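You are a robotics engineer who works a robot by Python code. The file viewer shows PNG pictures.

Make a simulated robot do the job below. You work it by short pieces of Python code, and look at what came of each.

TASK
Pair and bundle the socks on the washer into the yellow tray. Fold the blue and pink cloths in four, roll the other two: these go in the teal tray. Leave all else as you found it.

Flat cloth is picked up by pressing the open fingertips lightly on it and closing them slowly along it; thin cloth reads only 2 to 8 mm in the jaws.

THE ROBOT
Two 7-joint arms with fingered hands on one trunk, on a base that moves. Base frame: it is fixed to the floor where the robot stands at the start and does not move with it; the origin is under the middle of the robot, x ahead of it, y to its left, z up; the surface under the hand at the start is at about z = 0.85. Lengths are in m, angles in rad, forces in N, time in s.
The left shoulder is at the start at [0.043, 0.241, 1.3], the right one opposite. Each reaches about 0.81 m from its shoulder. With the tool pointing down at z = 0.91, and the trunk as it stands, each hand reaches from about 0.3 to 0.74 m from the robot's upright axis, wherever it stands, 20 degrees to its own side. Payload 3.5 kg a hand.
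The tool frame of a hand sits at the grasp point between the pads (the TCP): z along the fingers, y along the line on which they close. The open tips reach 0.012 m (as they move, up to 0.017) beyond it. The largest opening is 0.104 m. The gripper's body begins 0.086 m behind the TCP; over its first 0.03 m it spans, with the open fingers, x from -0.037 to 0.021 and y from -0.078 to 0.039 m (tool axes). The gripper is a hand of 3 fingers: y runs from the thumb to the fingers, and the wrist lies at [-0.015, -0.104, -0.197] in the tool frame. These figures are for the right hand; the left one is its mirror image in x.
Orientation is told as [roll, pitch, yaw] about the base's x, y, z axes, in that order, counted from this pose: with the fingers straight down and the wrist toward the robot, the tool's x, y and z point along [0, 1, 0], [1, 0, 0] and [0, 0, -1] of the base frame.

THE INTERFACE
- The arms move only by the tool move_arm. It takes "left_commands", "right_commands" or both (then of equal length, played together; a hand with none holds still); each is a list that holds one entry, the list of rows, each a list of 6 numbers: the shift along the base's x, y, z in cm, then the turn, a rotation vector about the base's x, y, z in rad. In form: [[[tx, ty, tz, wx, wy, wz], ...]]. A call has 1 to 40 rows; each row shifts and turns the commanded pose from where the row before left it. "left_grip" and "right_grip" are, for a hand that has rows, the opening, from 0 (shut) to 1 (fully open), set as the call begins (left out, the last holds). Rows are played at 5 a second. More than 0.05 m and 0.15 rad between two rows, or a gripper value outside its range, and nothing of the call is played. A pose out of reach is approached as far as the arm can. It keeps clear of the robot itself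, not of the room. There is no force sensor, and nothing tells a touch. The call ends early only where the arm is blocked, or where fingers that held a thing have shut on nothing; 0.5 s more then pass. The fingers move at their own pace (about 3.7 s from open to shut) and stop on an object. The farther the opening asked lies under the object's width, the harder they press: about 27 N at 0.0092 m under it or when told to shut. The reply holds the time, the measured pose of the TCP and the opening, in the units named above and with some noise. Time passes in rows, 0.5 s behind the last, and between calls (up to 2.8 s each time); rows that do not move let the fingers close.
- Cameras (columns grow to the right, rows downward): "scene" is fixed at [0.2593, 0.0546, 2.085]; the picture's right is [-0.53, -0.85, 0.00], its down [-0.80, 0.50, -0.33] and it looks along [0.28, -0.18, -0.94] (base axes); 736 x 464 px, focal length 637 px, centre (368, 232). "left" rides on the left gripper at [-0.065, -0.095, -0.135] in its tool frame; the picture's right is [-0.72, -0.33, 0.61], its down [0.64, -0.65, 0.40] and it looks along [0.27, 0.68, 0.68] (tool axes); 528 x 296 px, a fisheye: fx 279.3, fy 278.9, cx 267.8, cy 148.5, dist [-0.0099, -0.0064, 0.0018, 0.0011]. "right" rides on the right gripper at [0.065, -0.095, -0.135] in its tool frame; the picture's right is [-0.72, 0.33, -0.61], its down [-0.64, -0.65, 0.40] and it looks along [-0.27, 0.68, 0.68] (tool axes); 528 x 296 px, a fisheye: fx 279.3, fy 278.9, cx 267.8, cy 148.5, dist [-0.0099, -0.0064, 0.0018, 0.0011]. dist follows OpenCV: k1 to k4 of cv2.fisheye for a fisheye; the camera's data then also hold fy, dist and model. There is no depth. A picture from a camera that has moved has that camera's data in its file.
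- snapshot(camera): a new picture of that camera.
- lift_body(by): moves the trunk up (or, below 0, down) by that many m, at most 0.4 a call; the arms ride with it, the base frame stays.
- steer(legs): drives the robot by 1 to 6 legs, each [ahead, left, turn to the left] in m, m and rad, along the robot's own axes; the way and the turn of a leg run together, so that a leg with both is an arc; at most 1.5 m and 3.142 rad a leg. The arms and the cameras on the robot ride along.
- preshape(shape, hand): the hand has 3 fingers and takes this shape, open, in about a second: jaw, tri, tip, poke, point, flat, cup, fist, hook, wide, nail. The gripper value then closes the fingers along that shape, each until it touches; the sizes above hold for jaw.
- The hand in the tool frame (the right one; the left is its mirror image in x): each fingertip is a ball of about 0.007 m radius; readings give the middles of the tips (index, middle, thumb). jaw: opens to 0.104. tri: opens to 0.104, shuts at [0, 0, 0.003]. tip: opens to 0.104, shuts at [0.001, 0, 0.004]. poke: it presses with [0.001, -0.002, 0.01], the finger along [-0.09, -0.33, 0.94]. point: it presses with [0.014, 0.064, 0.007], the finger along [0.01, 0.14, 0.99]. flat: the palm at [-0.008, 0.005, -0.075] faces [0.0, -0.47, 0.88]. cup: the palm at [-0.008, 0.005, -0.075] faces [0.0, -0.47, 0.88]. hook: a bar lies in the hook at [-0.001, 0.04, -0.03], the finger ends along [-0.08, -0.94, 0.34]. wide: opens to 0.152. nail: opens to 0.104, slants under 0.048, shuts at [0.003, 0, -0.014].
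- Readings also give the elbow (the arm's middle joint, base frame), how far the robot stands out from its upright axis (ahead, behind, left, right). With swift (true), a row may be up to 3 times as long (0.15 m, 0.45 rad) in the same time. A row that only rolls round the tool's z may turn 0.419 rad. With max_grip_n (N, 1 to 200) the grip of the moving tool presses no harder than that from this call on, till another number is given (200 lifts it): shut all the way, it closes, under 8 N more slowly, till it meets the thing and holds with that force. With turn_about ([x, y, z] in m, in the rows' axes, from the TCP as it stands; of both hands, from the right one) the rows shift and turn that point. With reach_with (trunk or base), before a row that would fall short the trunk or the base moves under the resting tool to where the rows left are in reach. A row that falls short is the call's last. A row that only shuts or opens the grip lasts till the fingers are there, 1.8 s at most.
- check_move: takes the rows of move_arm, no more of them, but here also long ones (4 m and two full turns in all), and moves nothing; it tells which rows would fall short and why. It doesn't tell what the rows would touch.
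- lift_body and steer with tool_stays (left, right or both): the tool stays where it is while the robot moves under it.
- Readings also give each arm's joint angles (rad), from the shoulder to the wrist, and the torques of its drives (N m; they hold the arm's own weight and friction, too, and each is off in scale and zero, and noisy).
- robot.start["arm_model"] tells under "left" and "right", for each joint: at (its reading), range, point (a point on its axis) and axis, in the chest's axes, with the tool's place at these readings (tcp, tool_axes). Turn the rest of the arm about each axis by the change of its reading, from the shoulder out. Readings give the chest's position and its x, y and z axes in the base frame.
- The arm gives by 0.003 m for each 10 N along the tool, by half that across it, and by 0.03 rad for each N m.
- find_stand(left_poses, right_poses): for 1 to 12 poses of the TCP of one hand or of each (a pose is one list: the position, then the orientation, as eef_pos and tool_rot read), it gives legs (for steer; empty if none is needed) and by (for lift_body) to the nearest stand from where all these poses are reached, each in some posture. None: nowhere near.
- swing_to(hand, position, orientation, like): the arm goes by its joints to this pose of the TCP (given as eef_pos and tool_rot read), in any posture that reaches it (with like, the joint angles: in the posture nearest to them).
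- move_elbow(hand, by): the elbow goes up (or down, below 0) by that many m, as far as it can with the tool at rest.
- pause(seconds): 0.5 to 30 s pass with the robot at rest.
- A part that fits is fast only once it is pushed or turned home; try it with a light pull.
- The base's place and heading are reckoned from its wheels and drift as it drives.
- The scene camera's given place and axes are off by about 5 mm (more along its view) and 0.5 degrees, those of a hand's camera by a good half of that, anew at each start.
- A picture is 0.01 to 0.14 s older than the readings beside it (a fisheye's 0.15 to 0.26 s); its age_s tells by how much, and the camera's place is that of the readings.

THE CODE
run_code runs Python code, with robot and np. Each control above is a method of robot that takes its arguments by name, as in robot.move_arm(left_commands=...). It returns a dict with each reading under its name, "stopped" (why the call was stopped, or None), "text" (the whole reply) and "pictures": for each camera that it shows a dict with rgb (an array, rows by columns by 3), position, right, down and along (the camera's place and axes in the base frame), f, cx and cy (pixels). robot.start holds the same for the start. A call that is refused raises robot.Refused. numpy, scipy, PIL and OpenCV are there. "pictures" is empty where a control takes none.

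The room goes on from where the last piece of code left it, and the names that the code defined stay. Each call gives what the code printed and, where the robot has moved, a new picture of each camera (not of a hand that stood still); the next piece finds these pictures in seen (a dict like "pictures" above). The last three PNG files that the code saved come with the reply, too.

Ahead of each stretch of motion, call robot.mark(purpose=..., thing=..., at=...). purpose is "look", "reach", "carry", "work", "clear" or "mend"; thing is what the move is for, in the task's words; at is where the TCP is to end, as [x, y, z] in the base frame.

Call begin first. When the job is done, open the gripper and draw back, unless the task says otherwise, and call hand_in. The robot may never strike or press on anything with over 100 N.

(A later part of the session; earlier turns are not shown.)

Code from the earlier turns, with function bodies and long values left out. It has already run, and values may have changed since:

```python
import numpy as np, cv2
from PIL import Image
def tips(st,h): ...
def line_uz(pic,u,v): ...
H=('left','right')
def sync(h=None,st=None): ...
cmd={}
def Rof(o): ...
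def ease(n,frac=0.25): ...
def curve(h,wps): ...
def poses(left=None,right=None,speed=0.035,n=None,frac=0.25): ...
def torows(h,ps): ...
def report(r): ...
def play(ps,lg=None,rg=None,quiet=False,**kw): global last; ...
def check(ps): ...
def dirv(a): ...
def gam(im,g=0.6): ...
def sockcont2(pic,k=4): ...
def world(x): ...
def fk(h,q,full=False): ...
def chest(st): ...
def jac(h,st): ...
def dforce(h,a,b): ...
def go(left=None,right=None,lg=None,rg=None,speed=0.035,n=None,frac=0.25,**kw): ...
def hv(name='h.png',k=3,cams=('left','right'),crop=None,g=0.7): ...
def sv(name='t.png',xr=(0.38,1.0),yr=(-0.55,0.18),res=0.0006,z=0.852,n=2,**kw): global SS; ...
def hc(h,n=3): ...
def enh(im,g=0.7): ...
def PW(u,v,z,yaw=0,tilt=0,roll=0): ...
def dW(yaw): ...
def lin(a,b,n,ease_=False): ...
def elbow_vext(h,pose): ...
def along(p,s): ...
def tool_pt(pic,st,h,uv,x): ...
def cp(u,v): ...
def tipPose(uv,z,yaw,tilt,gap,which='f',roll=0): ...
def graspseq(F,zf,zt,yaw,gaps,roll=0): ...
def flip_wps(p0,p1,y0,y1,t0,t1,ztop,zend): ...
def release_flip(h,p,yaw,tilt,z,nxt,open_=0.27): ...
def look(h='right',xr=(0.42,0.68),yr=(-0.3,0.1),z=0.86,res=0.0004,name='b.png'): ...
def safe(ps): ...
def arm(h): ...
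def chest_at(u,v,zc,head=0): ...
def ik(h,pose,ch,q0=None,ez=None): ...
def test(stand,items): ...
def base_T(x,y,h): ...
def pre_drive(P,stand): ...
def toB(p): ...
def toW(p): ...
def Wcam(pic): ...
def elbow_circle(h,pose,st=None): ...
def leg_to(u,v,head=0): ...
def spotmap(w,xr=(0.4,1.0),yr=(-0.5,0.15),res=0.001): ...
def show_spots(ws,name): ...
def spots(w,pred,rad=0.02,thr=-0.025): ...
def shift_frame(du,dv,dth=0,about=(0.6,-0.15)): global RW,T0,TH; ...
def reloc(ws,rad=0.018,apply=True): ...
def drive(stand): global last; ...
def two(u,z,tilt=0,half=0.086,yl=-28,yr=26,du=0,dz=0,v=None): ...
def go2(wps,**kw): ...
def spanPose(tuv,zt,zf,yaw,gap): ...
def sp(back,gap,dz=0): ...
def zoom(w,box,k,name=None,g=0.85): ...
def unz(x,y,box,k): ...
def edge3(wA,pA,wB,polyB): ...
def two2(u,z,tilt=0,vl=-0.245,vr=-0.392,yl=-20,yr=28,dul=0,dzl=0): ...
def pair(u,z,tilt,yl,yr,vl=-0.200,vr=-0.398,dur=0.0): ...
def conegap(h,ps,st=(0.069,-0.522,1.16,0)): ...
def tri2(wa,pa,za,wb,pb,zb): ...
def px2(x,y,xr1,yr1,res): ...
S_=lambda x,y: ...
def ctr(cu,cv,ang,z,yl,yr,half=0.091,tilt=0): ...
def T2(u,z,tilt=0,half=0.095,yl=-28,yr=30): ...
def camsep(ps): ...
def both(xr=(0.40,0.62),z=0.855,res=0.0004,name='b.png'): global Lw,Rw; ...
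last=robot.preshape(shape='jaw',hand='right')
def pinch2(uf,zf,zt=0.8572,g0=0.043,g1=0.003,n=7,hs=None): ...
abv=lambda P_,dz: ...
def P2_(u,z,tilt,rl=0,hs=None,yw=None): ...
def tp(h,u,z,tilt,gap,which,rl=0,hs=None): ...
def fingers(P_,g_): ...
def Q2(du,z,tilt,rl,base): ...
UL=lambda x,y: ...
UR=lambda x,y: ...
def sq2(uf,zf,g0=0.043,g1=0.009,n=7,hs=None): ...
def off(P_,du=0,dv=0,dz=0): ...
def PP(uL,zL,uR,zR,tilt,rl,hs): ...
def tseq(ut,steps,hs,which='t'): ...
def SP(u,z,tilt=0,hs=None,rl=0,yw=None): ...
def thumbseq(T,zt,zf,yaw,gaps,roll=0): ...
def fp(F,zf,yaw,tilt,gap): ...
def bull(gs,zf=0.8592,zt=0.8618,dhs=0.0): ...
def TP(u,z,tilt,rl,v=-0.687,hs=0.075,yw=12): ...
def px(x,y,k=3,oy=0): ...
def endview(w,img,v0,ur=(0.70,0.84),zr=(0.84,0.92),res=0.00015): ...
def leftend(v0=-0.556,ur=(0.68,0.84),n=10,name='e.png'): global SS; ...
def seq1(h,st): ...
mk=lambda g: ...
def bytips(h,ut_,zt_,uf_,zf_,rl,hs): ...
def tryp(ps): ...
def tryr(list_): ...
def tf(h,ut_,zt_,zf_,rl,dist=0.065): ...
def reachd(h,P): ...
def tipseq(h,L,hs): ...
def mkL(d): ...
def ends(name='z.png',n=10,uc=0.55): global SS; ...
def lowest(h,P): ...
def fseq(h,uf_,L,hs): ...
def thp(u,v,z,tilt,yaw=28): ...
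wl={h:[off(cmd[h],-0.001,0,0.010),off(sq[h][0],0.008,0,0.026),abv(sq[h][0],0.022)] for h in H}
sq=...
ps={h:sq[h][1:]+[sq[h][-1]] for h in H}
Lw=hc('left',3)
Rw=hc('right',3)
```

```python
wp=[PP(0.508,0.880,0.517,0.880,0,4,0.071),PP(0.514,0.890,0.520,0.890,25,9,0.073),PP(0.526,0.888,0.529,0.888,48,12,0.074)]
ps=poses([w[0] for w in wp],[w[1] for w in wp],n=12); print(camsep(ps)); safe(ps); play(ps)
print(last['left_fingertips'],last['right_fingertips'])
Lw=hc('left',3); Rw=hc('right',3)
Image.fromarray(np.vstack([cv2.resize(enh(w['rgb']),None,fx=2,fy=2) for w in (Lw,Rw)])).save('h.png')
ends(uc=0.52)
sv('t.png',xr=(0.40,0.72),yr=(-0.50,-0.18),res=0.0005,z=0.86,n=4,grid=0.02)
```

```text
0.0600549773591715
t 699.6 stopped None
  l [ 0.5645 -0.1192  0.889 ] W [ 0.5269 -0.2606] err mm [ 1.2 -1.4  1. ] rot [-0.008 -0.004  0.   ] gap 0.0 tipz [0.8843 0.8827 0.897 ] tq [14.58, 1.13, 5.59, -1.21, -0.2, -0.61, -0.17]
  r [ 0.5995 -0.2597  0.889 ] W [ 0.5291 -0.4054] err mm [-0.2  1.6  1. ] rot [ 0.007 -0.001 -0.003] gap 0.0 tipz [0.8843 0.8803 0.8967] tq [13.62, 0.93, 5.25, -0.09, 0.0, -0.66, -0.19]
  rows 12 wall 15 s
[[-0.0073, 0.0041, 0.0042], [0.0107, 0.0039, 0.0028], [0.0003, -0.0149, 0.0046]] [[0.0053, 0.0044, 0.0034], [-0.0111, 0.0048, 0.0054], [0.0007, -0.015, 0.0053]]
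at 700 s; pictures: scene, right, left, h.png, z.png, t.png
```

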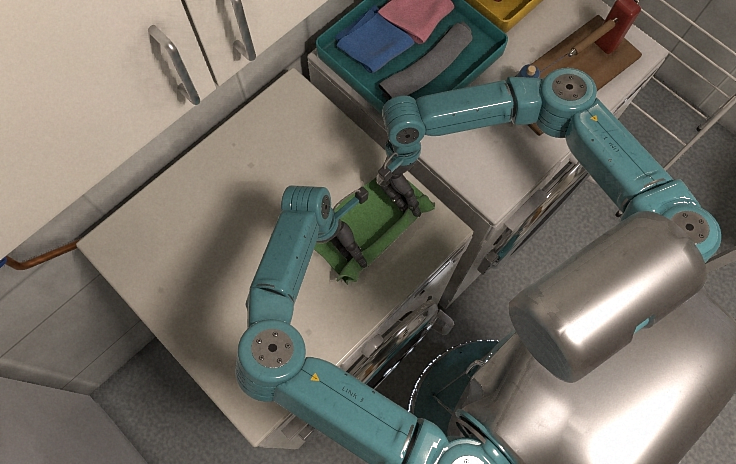

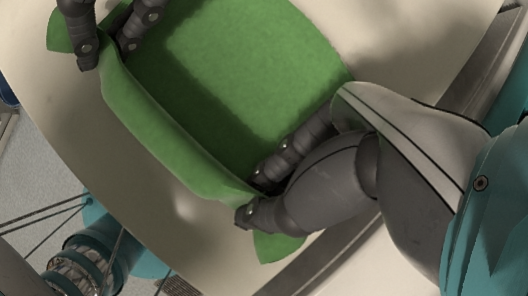

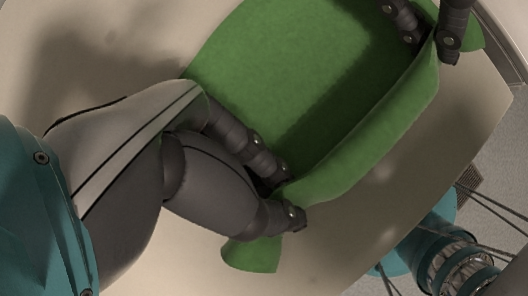

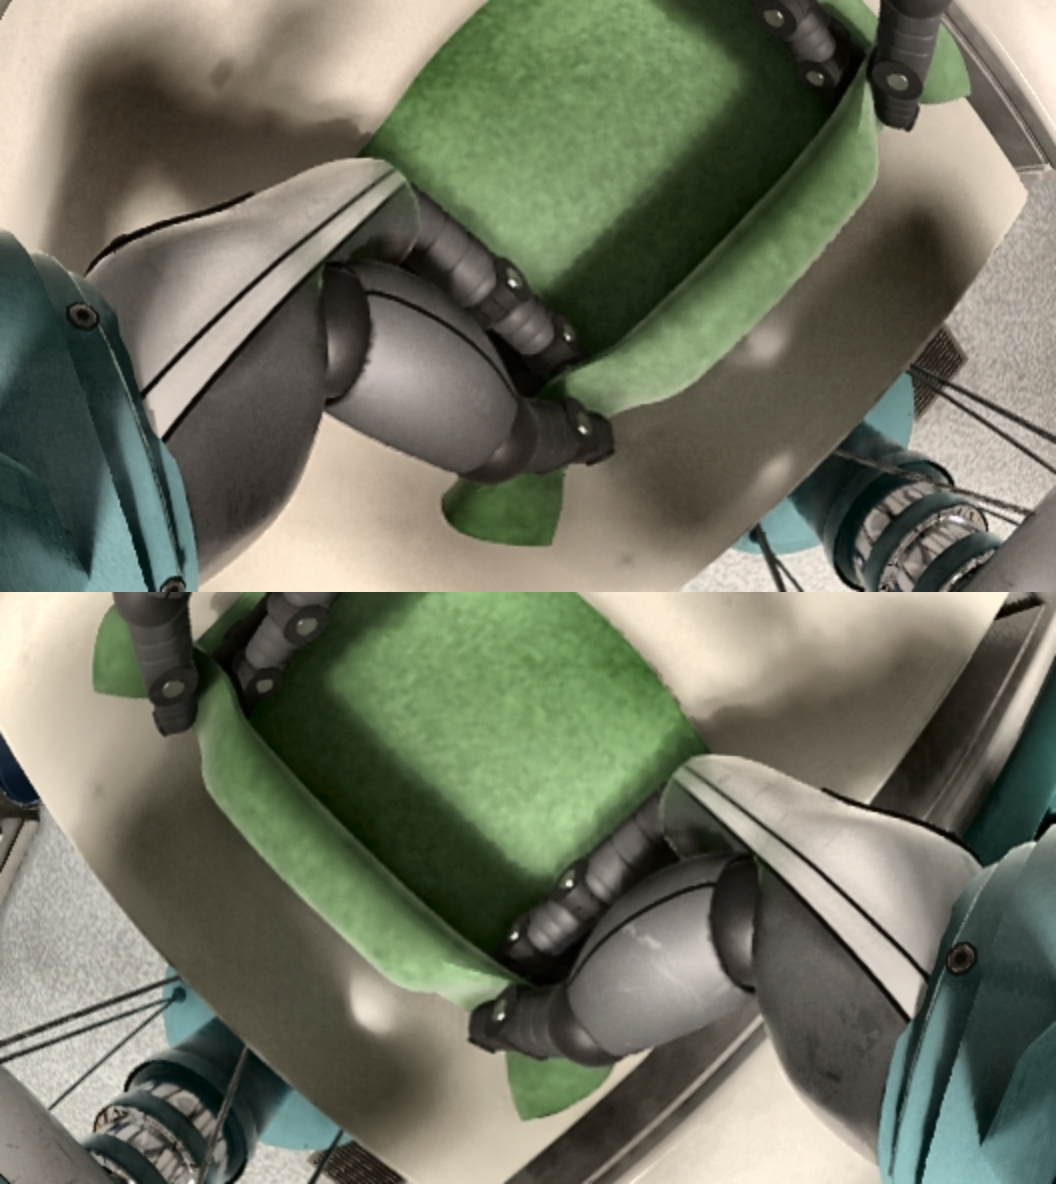

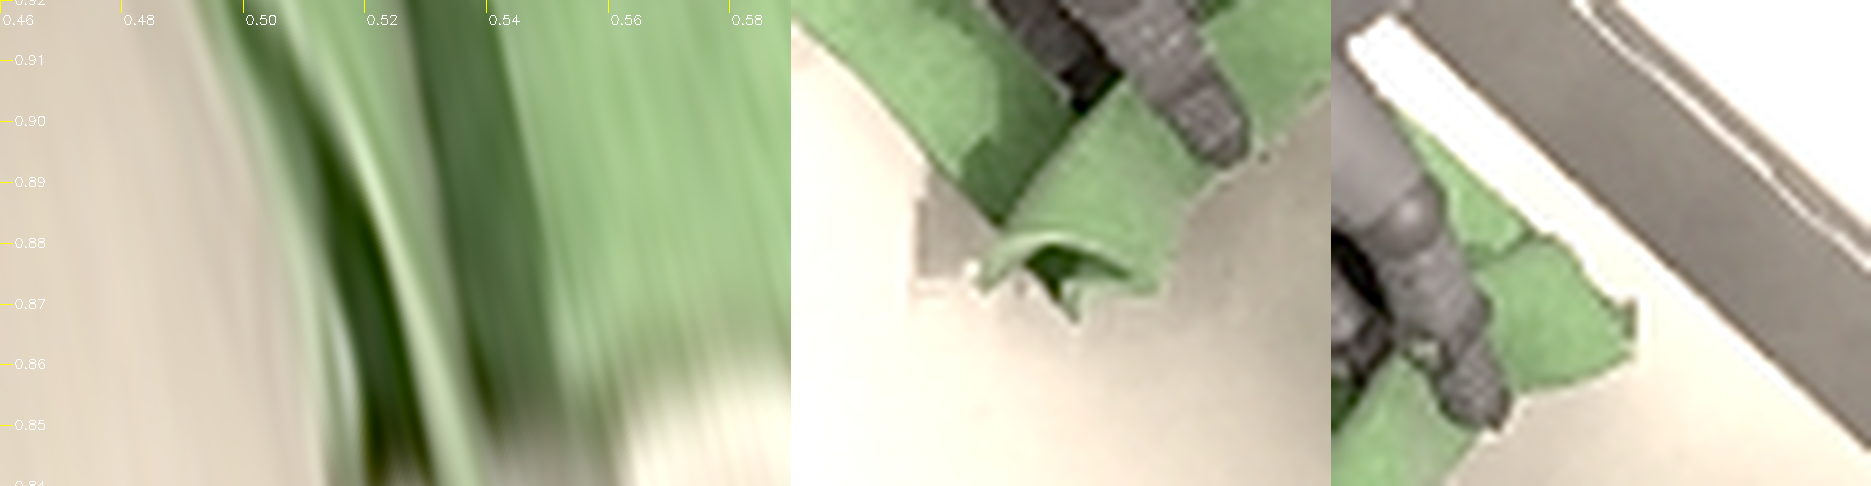

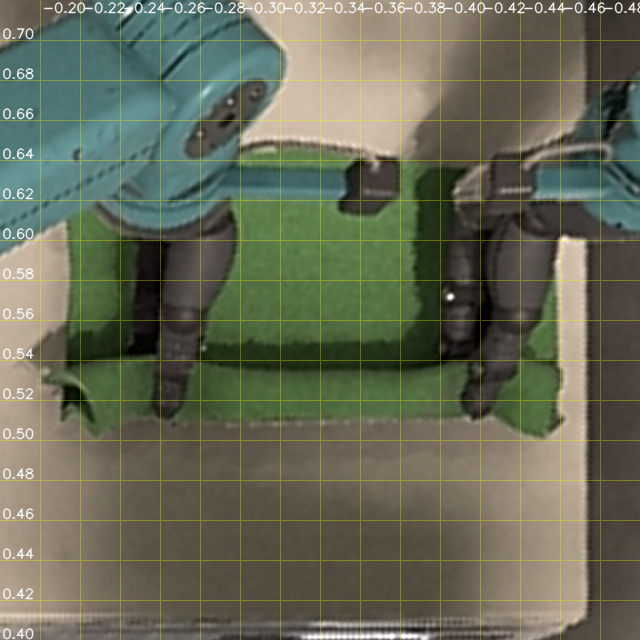

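```python
wp=[PP(0.527,0.882,0.529,0.882,50,11,0.073),PP(0.527,0.8745,0.529,0.8745,49,10,0.072)]
ps=poses([w[0] for w in wp],[w[1] for w in wp],n=4); print(camsep(ps)); safe(ps); play(ps)
for h in H: print(np.round(toW(tips(last,h)),4))
Lw=hc('left',3); Rw=hc('right',3)
Image.fromarray(np.vstack([cv2.resize(enh(w['rgb']),None,fx=2,fy=2) for w in (Lw,Rw)])).save('h.png')
ends(uc=0.52)
sv('t.png',xr=(0.40,0.72),yr=(-0.50,-0.18),res=0.0005,z=0.86,n=4,grid=0.02)
```

```text
0.045328645469904366
t 700.8 stopped None
  l [ 0.5645 -0.1196  0.8744] W [ 0.5268 -0.261 ] err mm [-0.2 -0.  -0.1] rot [-0.004  0.002  0.001] gap 0.0 tipz [0.8695 0.8684 0.8827] tq [14.65, 0.34, 5.1, -1.07, -0.12, -0.33, -0.07]
  r [ 0.5993 -0.2588  0.8748] W [ 0.5291 -0.4045] err mm [0.  0.6 0.3] rot [ 0.001  0.003 -0.005] gap 0.0 tipz [0.8699 0.8664 0.8828] tq [13.53, 0.56, 4.93, 0.15, -0.14, -0.45, -0.1]
  rows 4 wall 6 s
[[ 0.5257 -0.2689  0.8695]
 [ 0.528  -0.251   0.8684]
 [ 0.5138 -0.2587  0.8827]]
[[ 0.529  -0.3985  0.8699]
 [ 0.5289 -0.4147  0.8664]
 [ 0.5154 -0.4057  0.8828]]
at 701 s; pictures: scene, right, left, h.png, z.png, t.png
```

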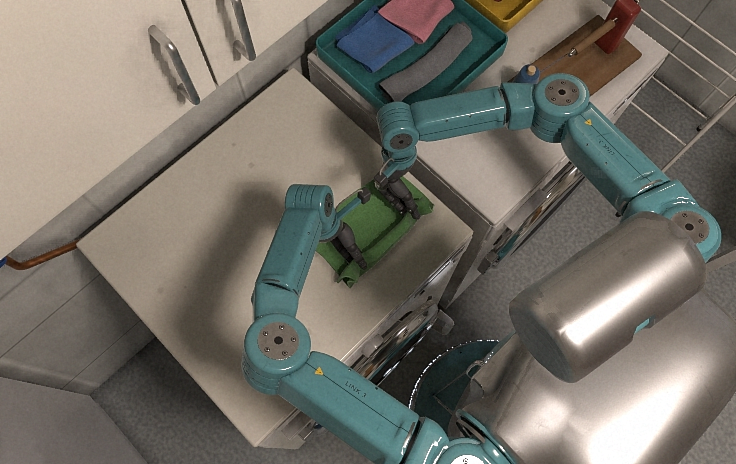

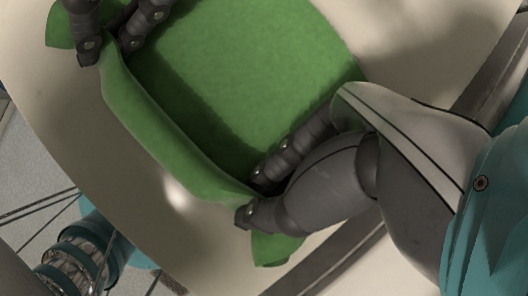

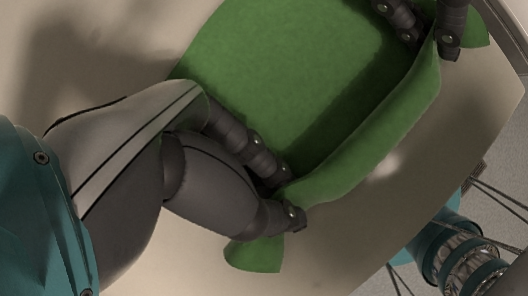

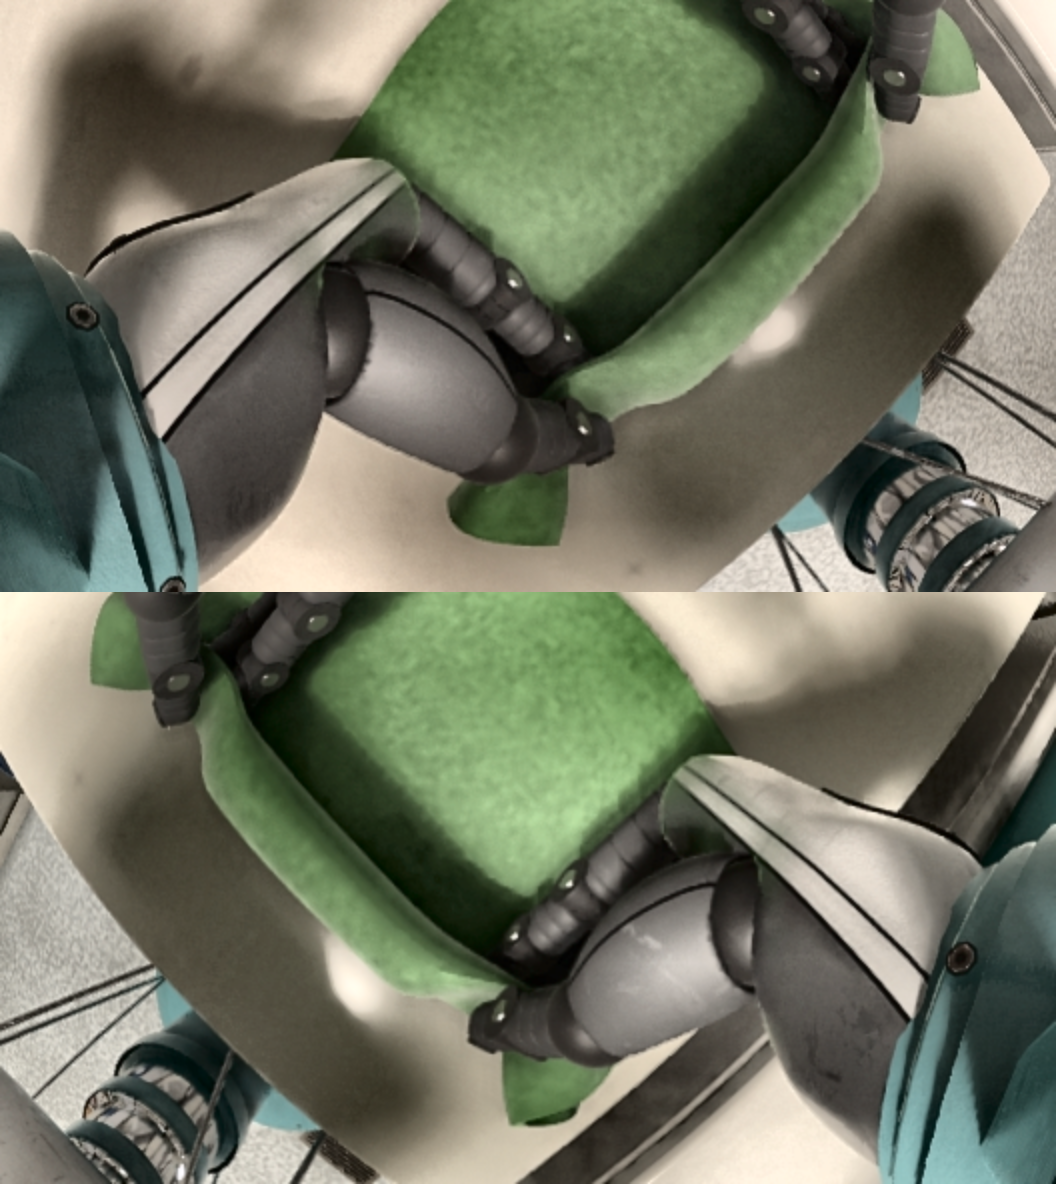

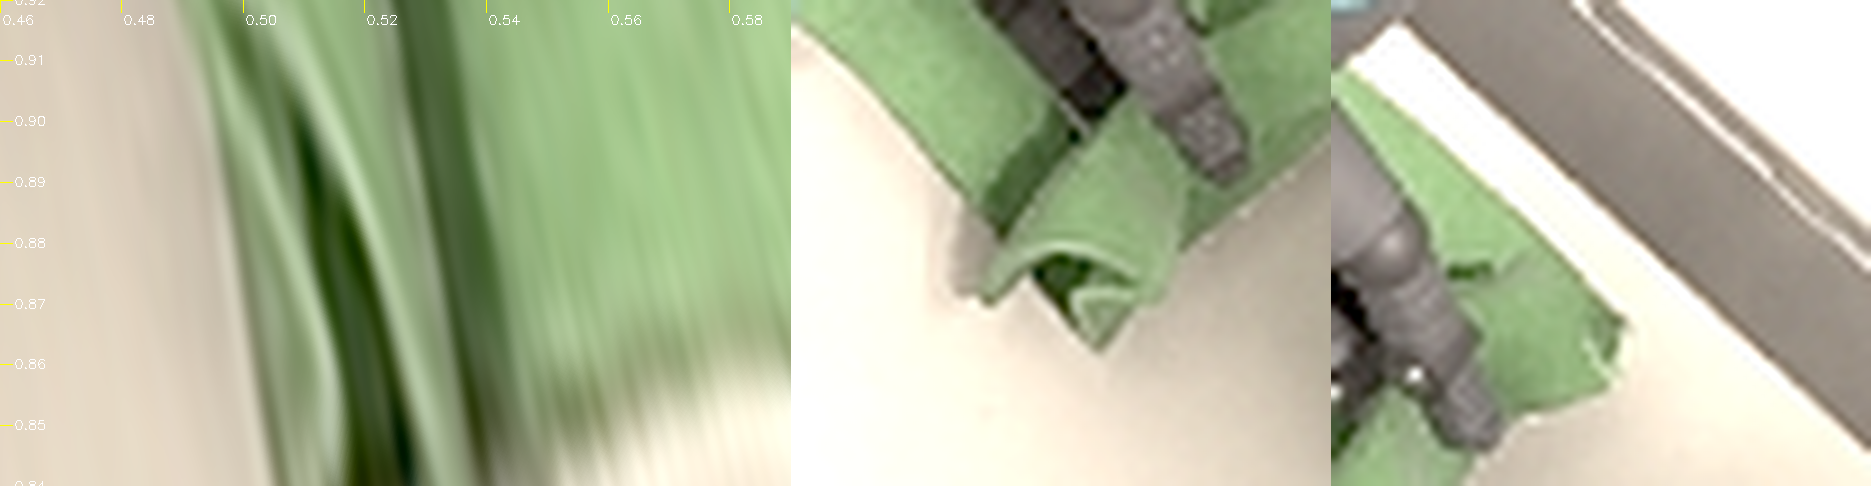

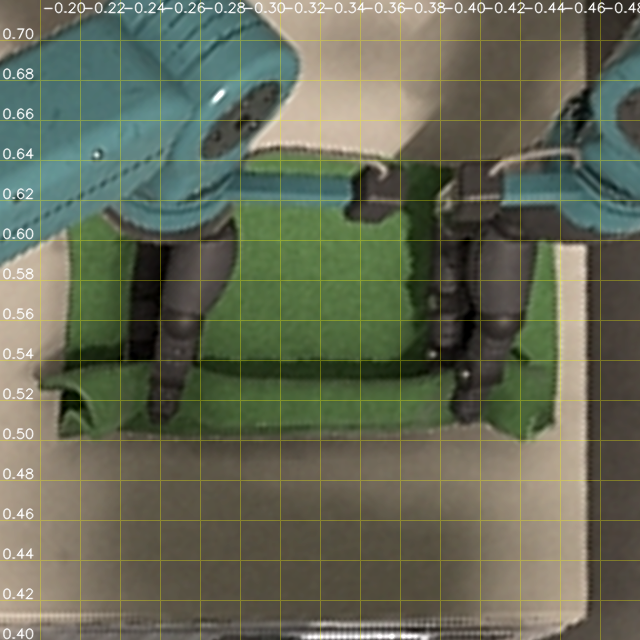

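```python
uf={'left':0.5265,'right':0.5285}
L=[(0,0.8685,47,0.008,9),(0,0.868,45,0.011,8),(0,0.8675,43,0.016,8),(0,0.867,41,0.020,7)]
ps={h:fseq(h,uf[h],L,0.072) for h in H}; print(camsep(ps),np.round(torows('left',ps['left']),2))
play(safe(ps),lg=0.020/0.104,rg=0.020/0.104,max_grip_n=20)
for h in H: print(np.round(toW(tips(last,h)),4))
Lw=hc('left',3); Rw=hc('right',3)
Image.fromarray(np.vstack([cv2.resize(enh(w['rgb']),None,fx=2,fy=2) for w in (Lw,Rw)])).save('h.png')
ends(uc=0.52)
```

```text
0.04445330471680754 [[-0.55  0.03  0.44  0.01 -0.03 -0.01]
 [-0.14 -0.01  0.04  0.01 -0.03 -0.01]
 [-0.22 -0.    0.1   0.   -0.03 -0.  ]
 [-0.19 -0.01  0.05  0.01 -0.03 -0.01]]
t 702.1 stopped None
  l [ 0.5539 -0.1196  0.8804] W [ 0.5165 -0.2586] err mm [ 0.3 -0.1 -0.4] rot [-0.004  0.     0.001] gap 0.0211 tipz [0.8664 0.8637 0.8899] tq [13.87, -0.24, 6.57, -1.39, 0.15, -0.05, -0.02]
  r [ 0.5897 -0.264   0.8808] W [ 0.5186 -0.4073] err mm [0.3 0.3 0. ] rot [ 0.001  0.002 -0.001] gap 0.0204 tipz [0.868  0.8656 0.8905] tq [13.41, -0.15, 6.0, -0.19, 0.24, -0.06, -0.08]
  rows 4 wall 5 s
[[ 0.5255 -0.2663  0.8664]
 [ 0.5286 -0.251   0.8637]
 [ 0.5011 -0.2554  0.8899]]
[[ 0.5284 -0.3992  0.868 ]
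 [ 0.5301 -0.4155  0.8656]
 [ 0.5037 -0.4105  0.8905]]
at 702 s; pictures: scene, right, left, h.png, z.png
```

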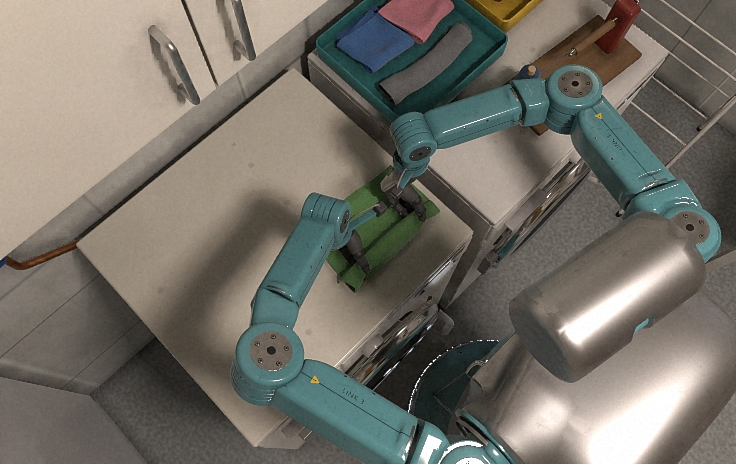

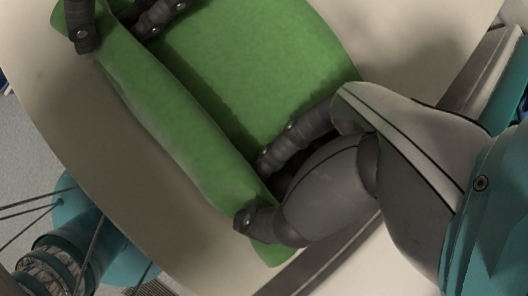

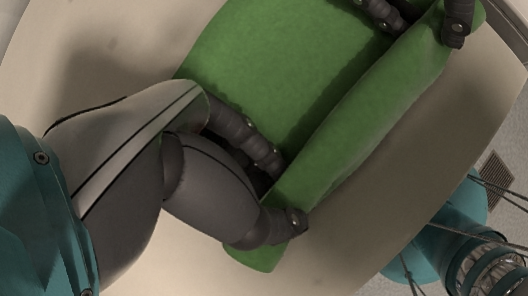

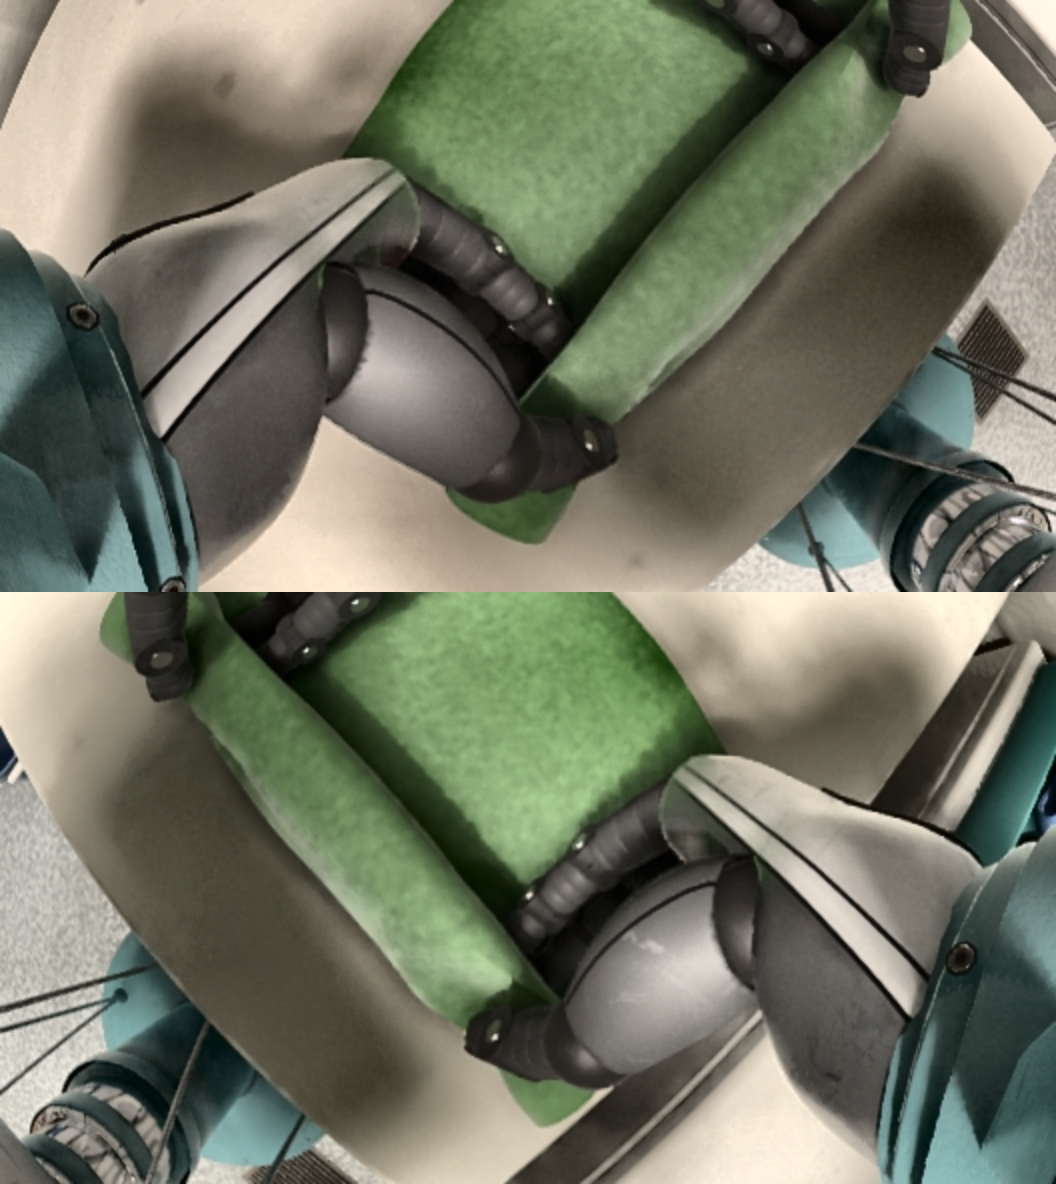

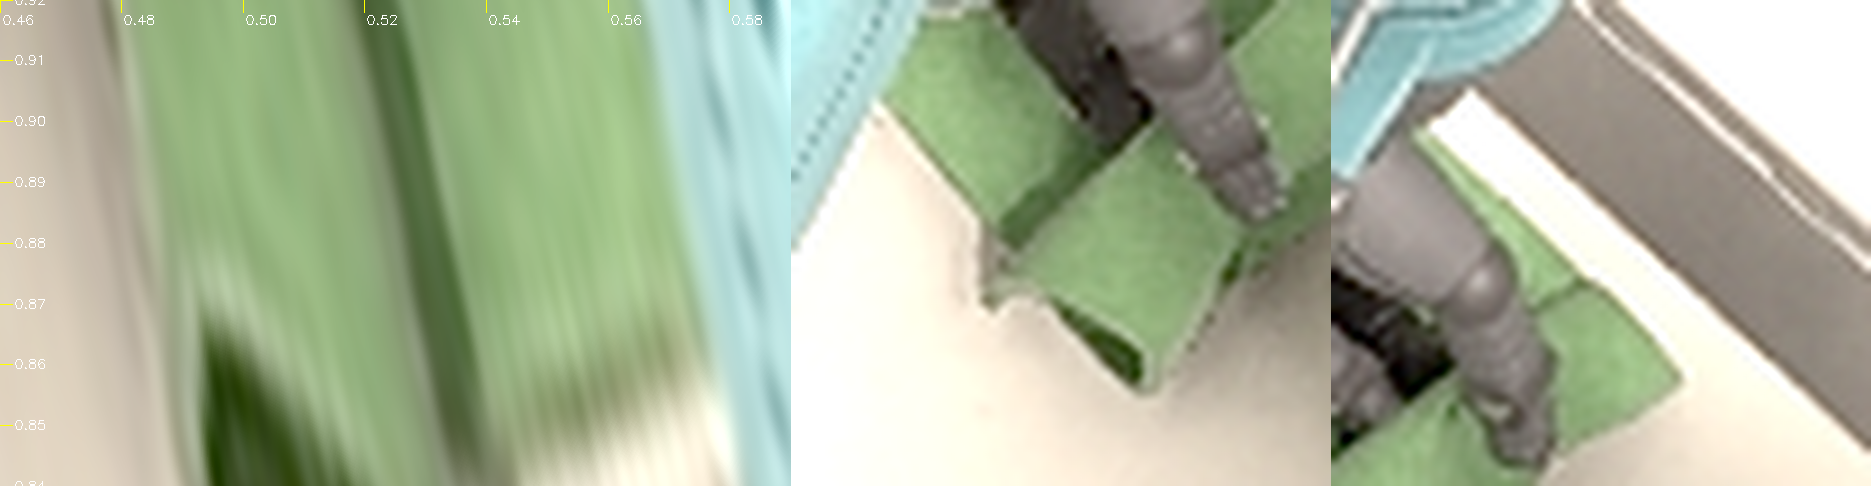

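```python
ps={}
for h in H:
    d=0.0 if h=='left' else 0.002
    L=[]
    for ut_,zt_,zf_,rl_ in [(0.5035,0.8865,0.8665,6),(0.508,0.883,0.866,5),(0.514,0.880,0.8655,4),(0.521,0.878,0.865,3),(0.528,0.8765,0.8645,2),(0.535,0.8755,0.864,1),(0.541,0.875,0.864,0)]:
        L.append((ut_+d,zt_,ut_+d+np.sqrt(0.0345**2-(zt_-zf_)**2)*np.cos(np.radians(12)),zf_,rl_))
    ps[h],g_,tl=tipseq(h,L,0.072)
print(tl,g_,camsep(ps),np.round(torows('left',ps['left']),2))
play(safe(ps))
for h in H: print(np.round(toW(tips(last,h)),4))
Lw=hc('left',3); Rw=hc('right',3)
Image.fromarray(np.vstack([cv2.resize(enh(w['rgb']),None,fx=2,fy=2) for w in (Lw,Rw)])).save('h.png')
ends(uc=0.53)
sv('t.png',xr=(0.40,0.72),yr=(-0.50,-0.18),res=0.0005,z=0.86,n=4,grid=0.02)
```

```text
[np.float64(35.4), np.float64(29.5), np.float64(24.9), np.float64(22.1), np.float64(20.4), np.float64(19.5), np.float64(18.6)] 0.020500000000000046 0.042765153501599 [[ 0.29  0.09 -0.14  0.02 -0.1  -0.01]
 [ 0.49  0.14 -0.18  0.02 -0.1  -0.01]
 [ 0.62  0.16 -0.16  0.02 -0.08 -0.01]
 [ 0.7   0.17 -0.12  0.02 -0.05 -0.01]
 [ 0.69  0.16 -0.1   0.02 -0.03 -0.01]
 [ 0.69  0.16 -0.07  0.02 -0.02 -0.01]
 [ 0.59  0.13 -0.02  0.02 -0.02 -0.01]]
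t 704.2 stopped None
  l [ 0.5945 -0.1088  0.8726] W [ 0.5585 -0.2573] err mm [ 0.3  0.6 -0.2] rot [-0.     0.003  0.004] gap 0.0204 tipz [0.863  0.863  0.8755] tq [13.44, 0.43, 5.98, -0.91, -0.37, 0.21, 0.05]
  r [ 0.6305 -0.2552  0.8732] W [ 0.5604 -0.408 ] err mm [0.2 0.2 0.4] rot [ 0.001 -0.001  0.002] gap 0.0202 tipz [0.8651 0.8636 0.8763] tq [12.22, -0.1, 6.01, 0.32, -0.31, 0.13, 0.04]
  rows 7 wall 7 s
[[ 0.5718 -0.2653  0.863 ]
 [ 0.576  -0.25    0.863 ]
 [ 0.5408 -0.2533  0.8755]]
[[ 0.5739 -0.3994  0.8651]
 [ 0.5771 -0.4152  0.8636]
 [ 0.543  -0.4121  0.8763]]
at 704 s; pictures: scene, right, left, h.png, z.png, t.png
```

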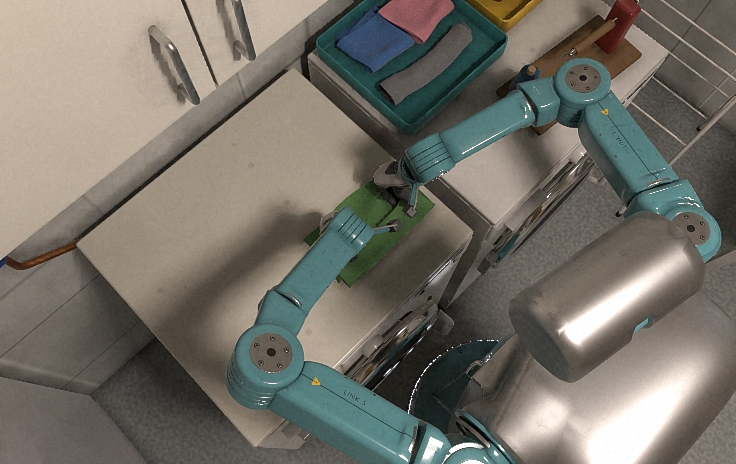

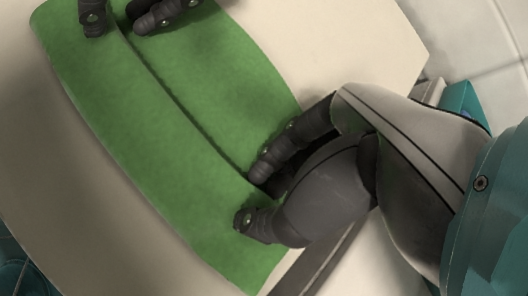

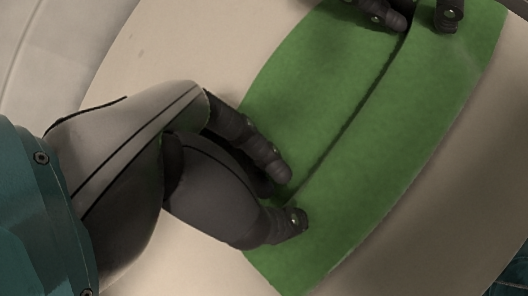

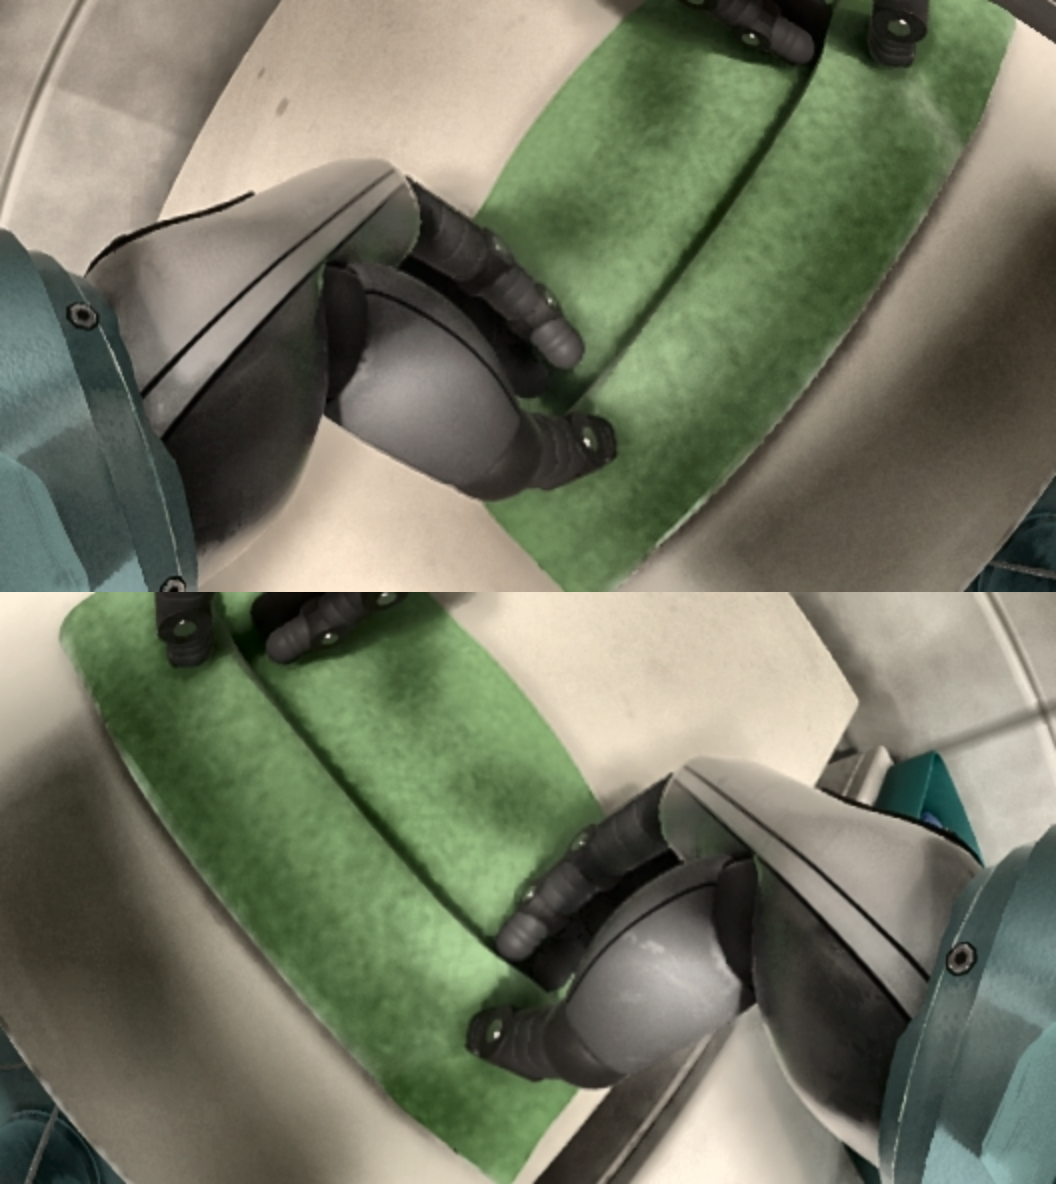

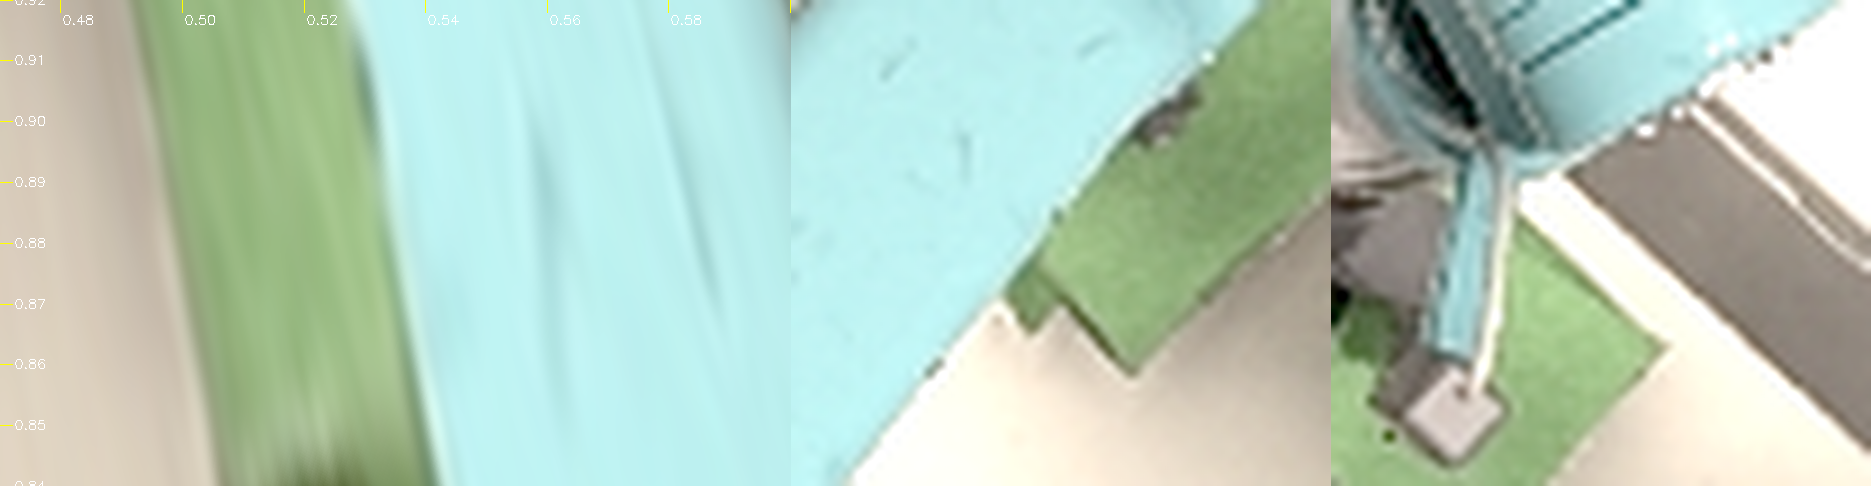

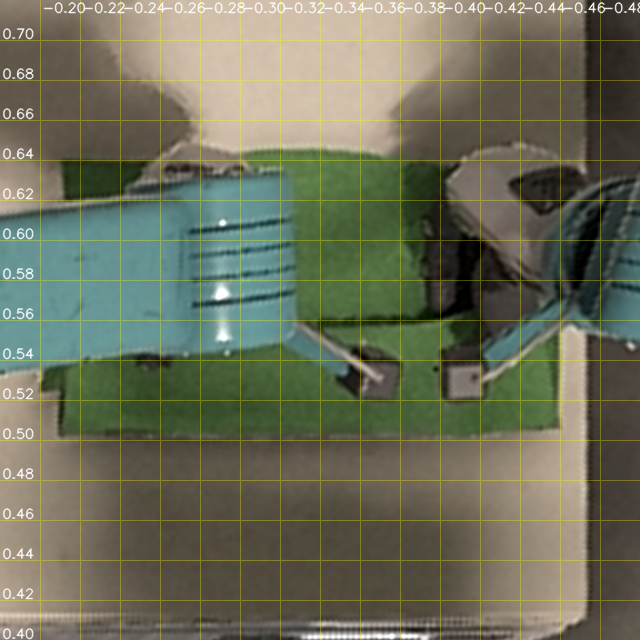

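```python
ut={'left':0.538,'right':0.543}
st_=[(0.001,0.8725,15,0.0195,0),(0,0.870,12,0.016,0),(0,0.869,13,0.011,0),(0,0.869,17,0.006,0),(0,0.869,19,0.004,0),(0,0.869,19,0.004,0)]
ps=tseq(ut,st_,0.078)
print([fingers(P_,s_[3]).round(4) for P_,s_ in zip(ps['left'],st_)],camsep(ps),np.round(torows('left',ps['left'])[0],2))
robot.mark(purpose='work',thing='green cloth',at=list(map(float,(ps['left'][-1][0]+ps['right'][-1][0])/2)))
play(safe({h:ps[h][:1] for h in H}),quiet=True)
play(safe({h:ps[h][1:] for h in H}),lg=0,rg=0,max_grip_n=10)
print(last['left_fingertips'],last['right_fingertips'])
for h in H: print(np.round(toW(tips(last,h)),4))
Lw=hc('left',3); Rw=hc('right',3)
Image.fromarray(np.vstack([cv2.resize(enh(w['rgb']),None,fx=2,fy=2) for w in (Lw,Rw)])).save('h.png')
```

```text
[array([ 0.5707, -0.2617,  0.8638]), array([ 0.5667, -0.2611,  0.8638]), array([ 0.5618, -0.2601,  0.8634]), array([ 0.5567, -0.259 ,  0.8632]), array([ 0.5546, -0.2585,  0.8631]), array([ 0.5546, -0.2585,  0.8631])] 0.04418715099699403 [-0.21 -0.12 -0.13  0.   -0.06  0.  ]
t 706.3 stopped None
  l [ 0.5843 -0.111   0.8701] W [ 0.5481 -0.2571] err mm [0.6 0.  0.7] rot [-0.007 -0.002  0.004] gap 0.0 tipz [0.8647 0.8636 0.8683] tq [12.3, 0.37, 4.93, -0.94, -0.36, -0.1, 0.01]
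  r [ 0.6223 -0.2579  0.8699] W [ 0.5518 -0.4088] err mm [-0.7  0.   0.5] rot [0.004 0.    0.001] gap 0.0 tipz [0.8634 0.8635 0.8683] tq [12.45, 0.67, 5.78, 0.23, -0.28, 0.0, -0.01]
  rows 5 wall 8 s
[[-0.0067, 0.0048, 0.0041], [0.0105, 0.0029, 0.0058], [-0.0009, -0.0072, 0.0044]] [[0.0061, 0.0051, 0.0051], [-0.0105, 0.0055, 0.0048], [-0.0004, -0.0104, 0.0053]]
[[ 0.5498 -0.2644  0.8647]
 [ 0.551  -0.247   0.8636]
 [ 0.5398 -0.2563  0.8683]]
[[ 0.5536 -0.4021  0.8634]
 [ 0.5575 -0.4183  0.8635]
 [ 0.5405 -0.4116  0.8683]]
at 706 s; pictures: scene, right, left, h.png
```

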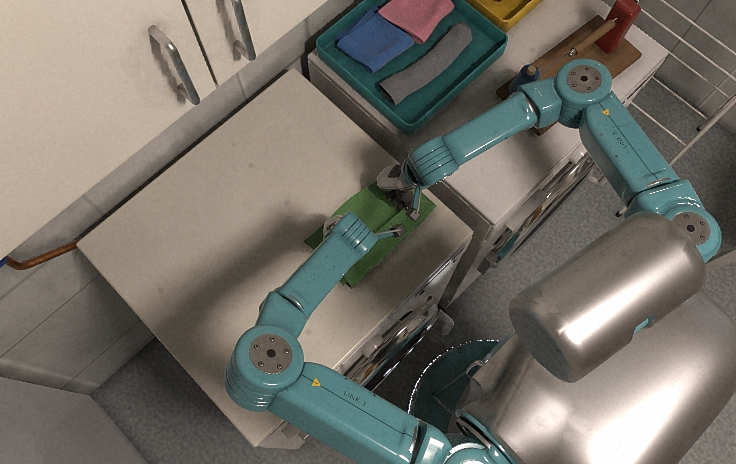

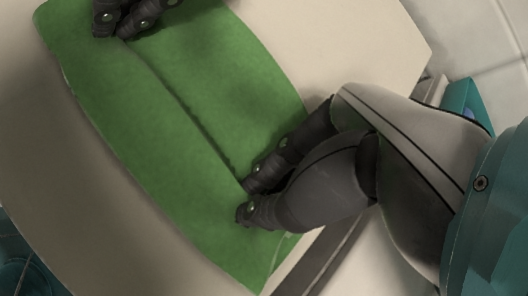

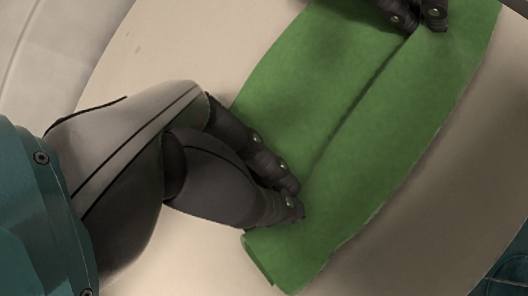

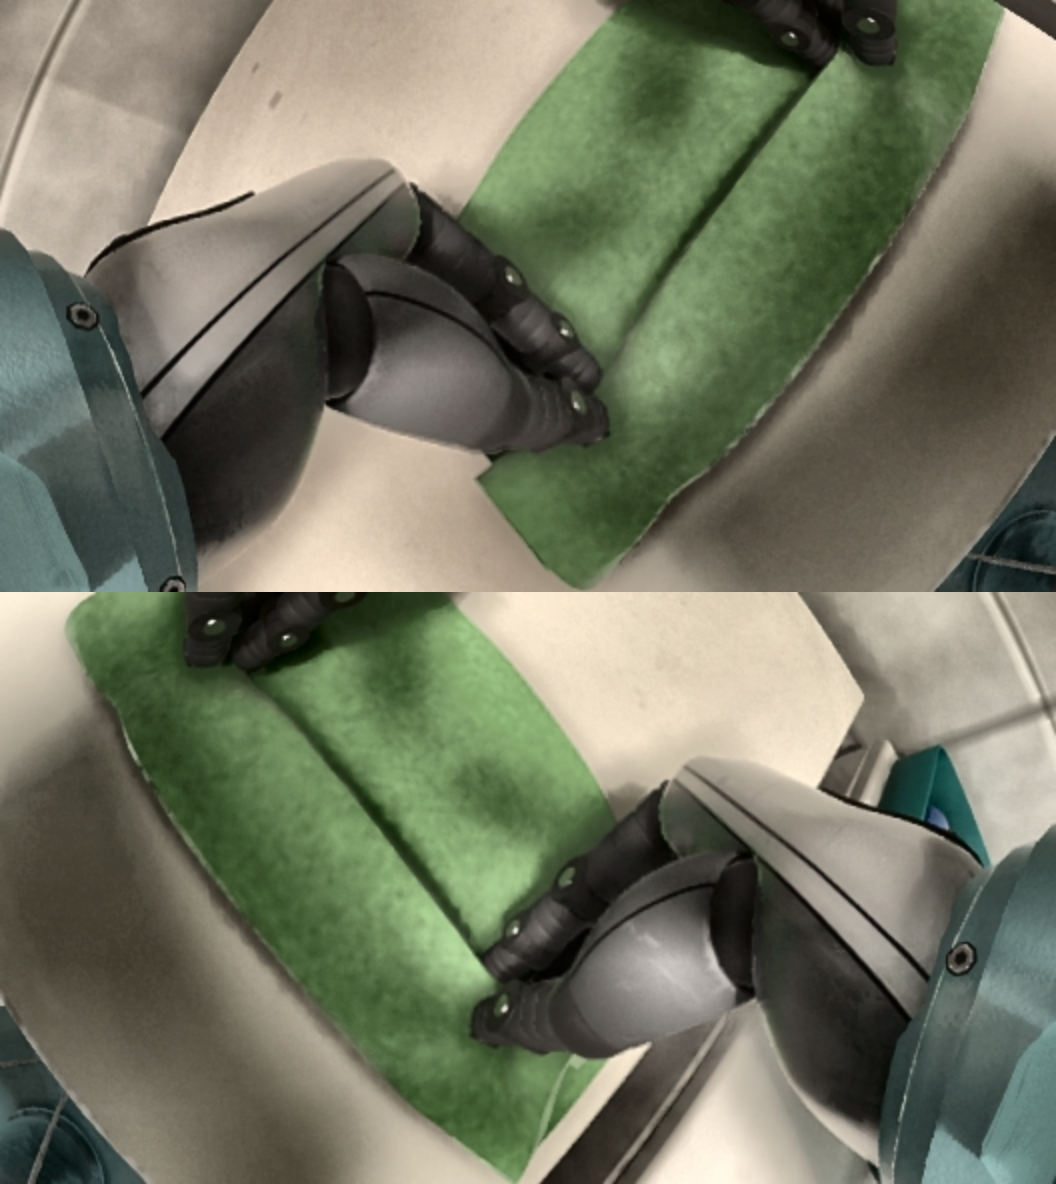

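```python
both(xr=(0.47,0.66),z=0.862)
Image.fromarray(np.hstack([zoom(Lw,(225,130,335,296),5,g=0.6),zoom(Rw,(20,0,170,166),5,g=0.6),zoom(Rw,(205,130,315,296),5,g=0.6)])).save('z.png')
sv('t.png',xr=(0.40,0.72),yr=(-0.50,-0.18),res=0.0005,z=0.86,n=4,grid=0.02)
```

```text
at 707 s; pictures: b.png, z.png, t.png
```

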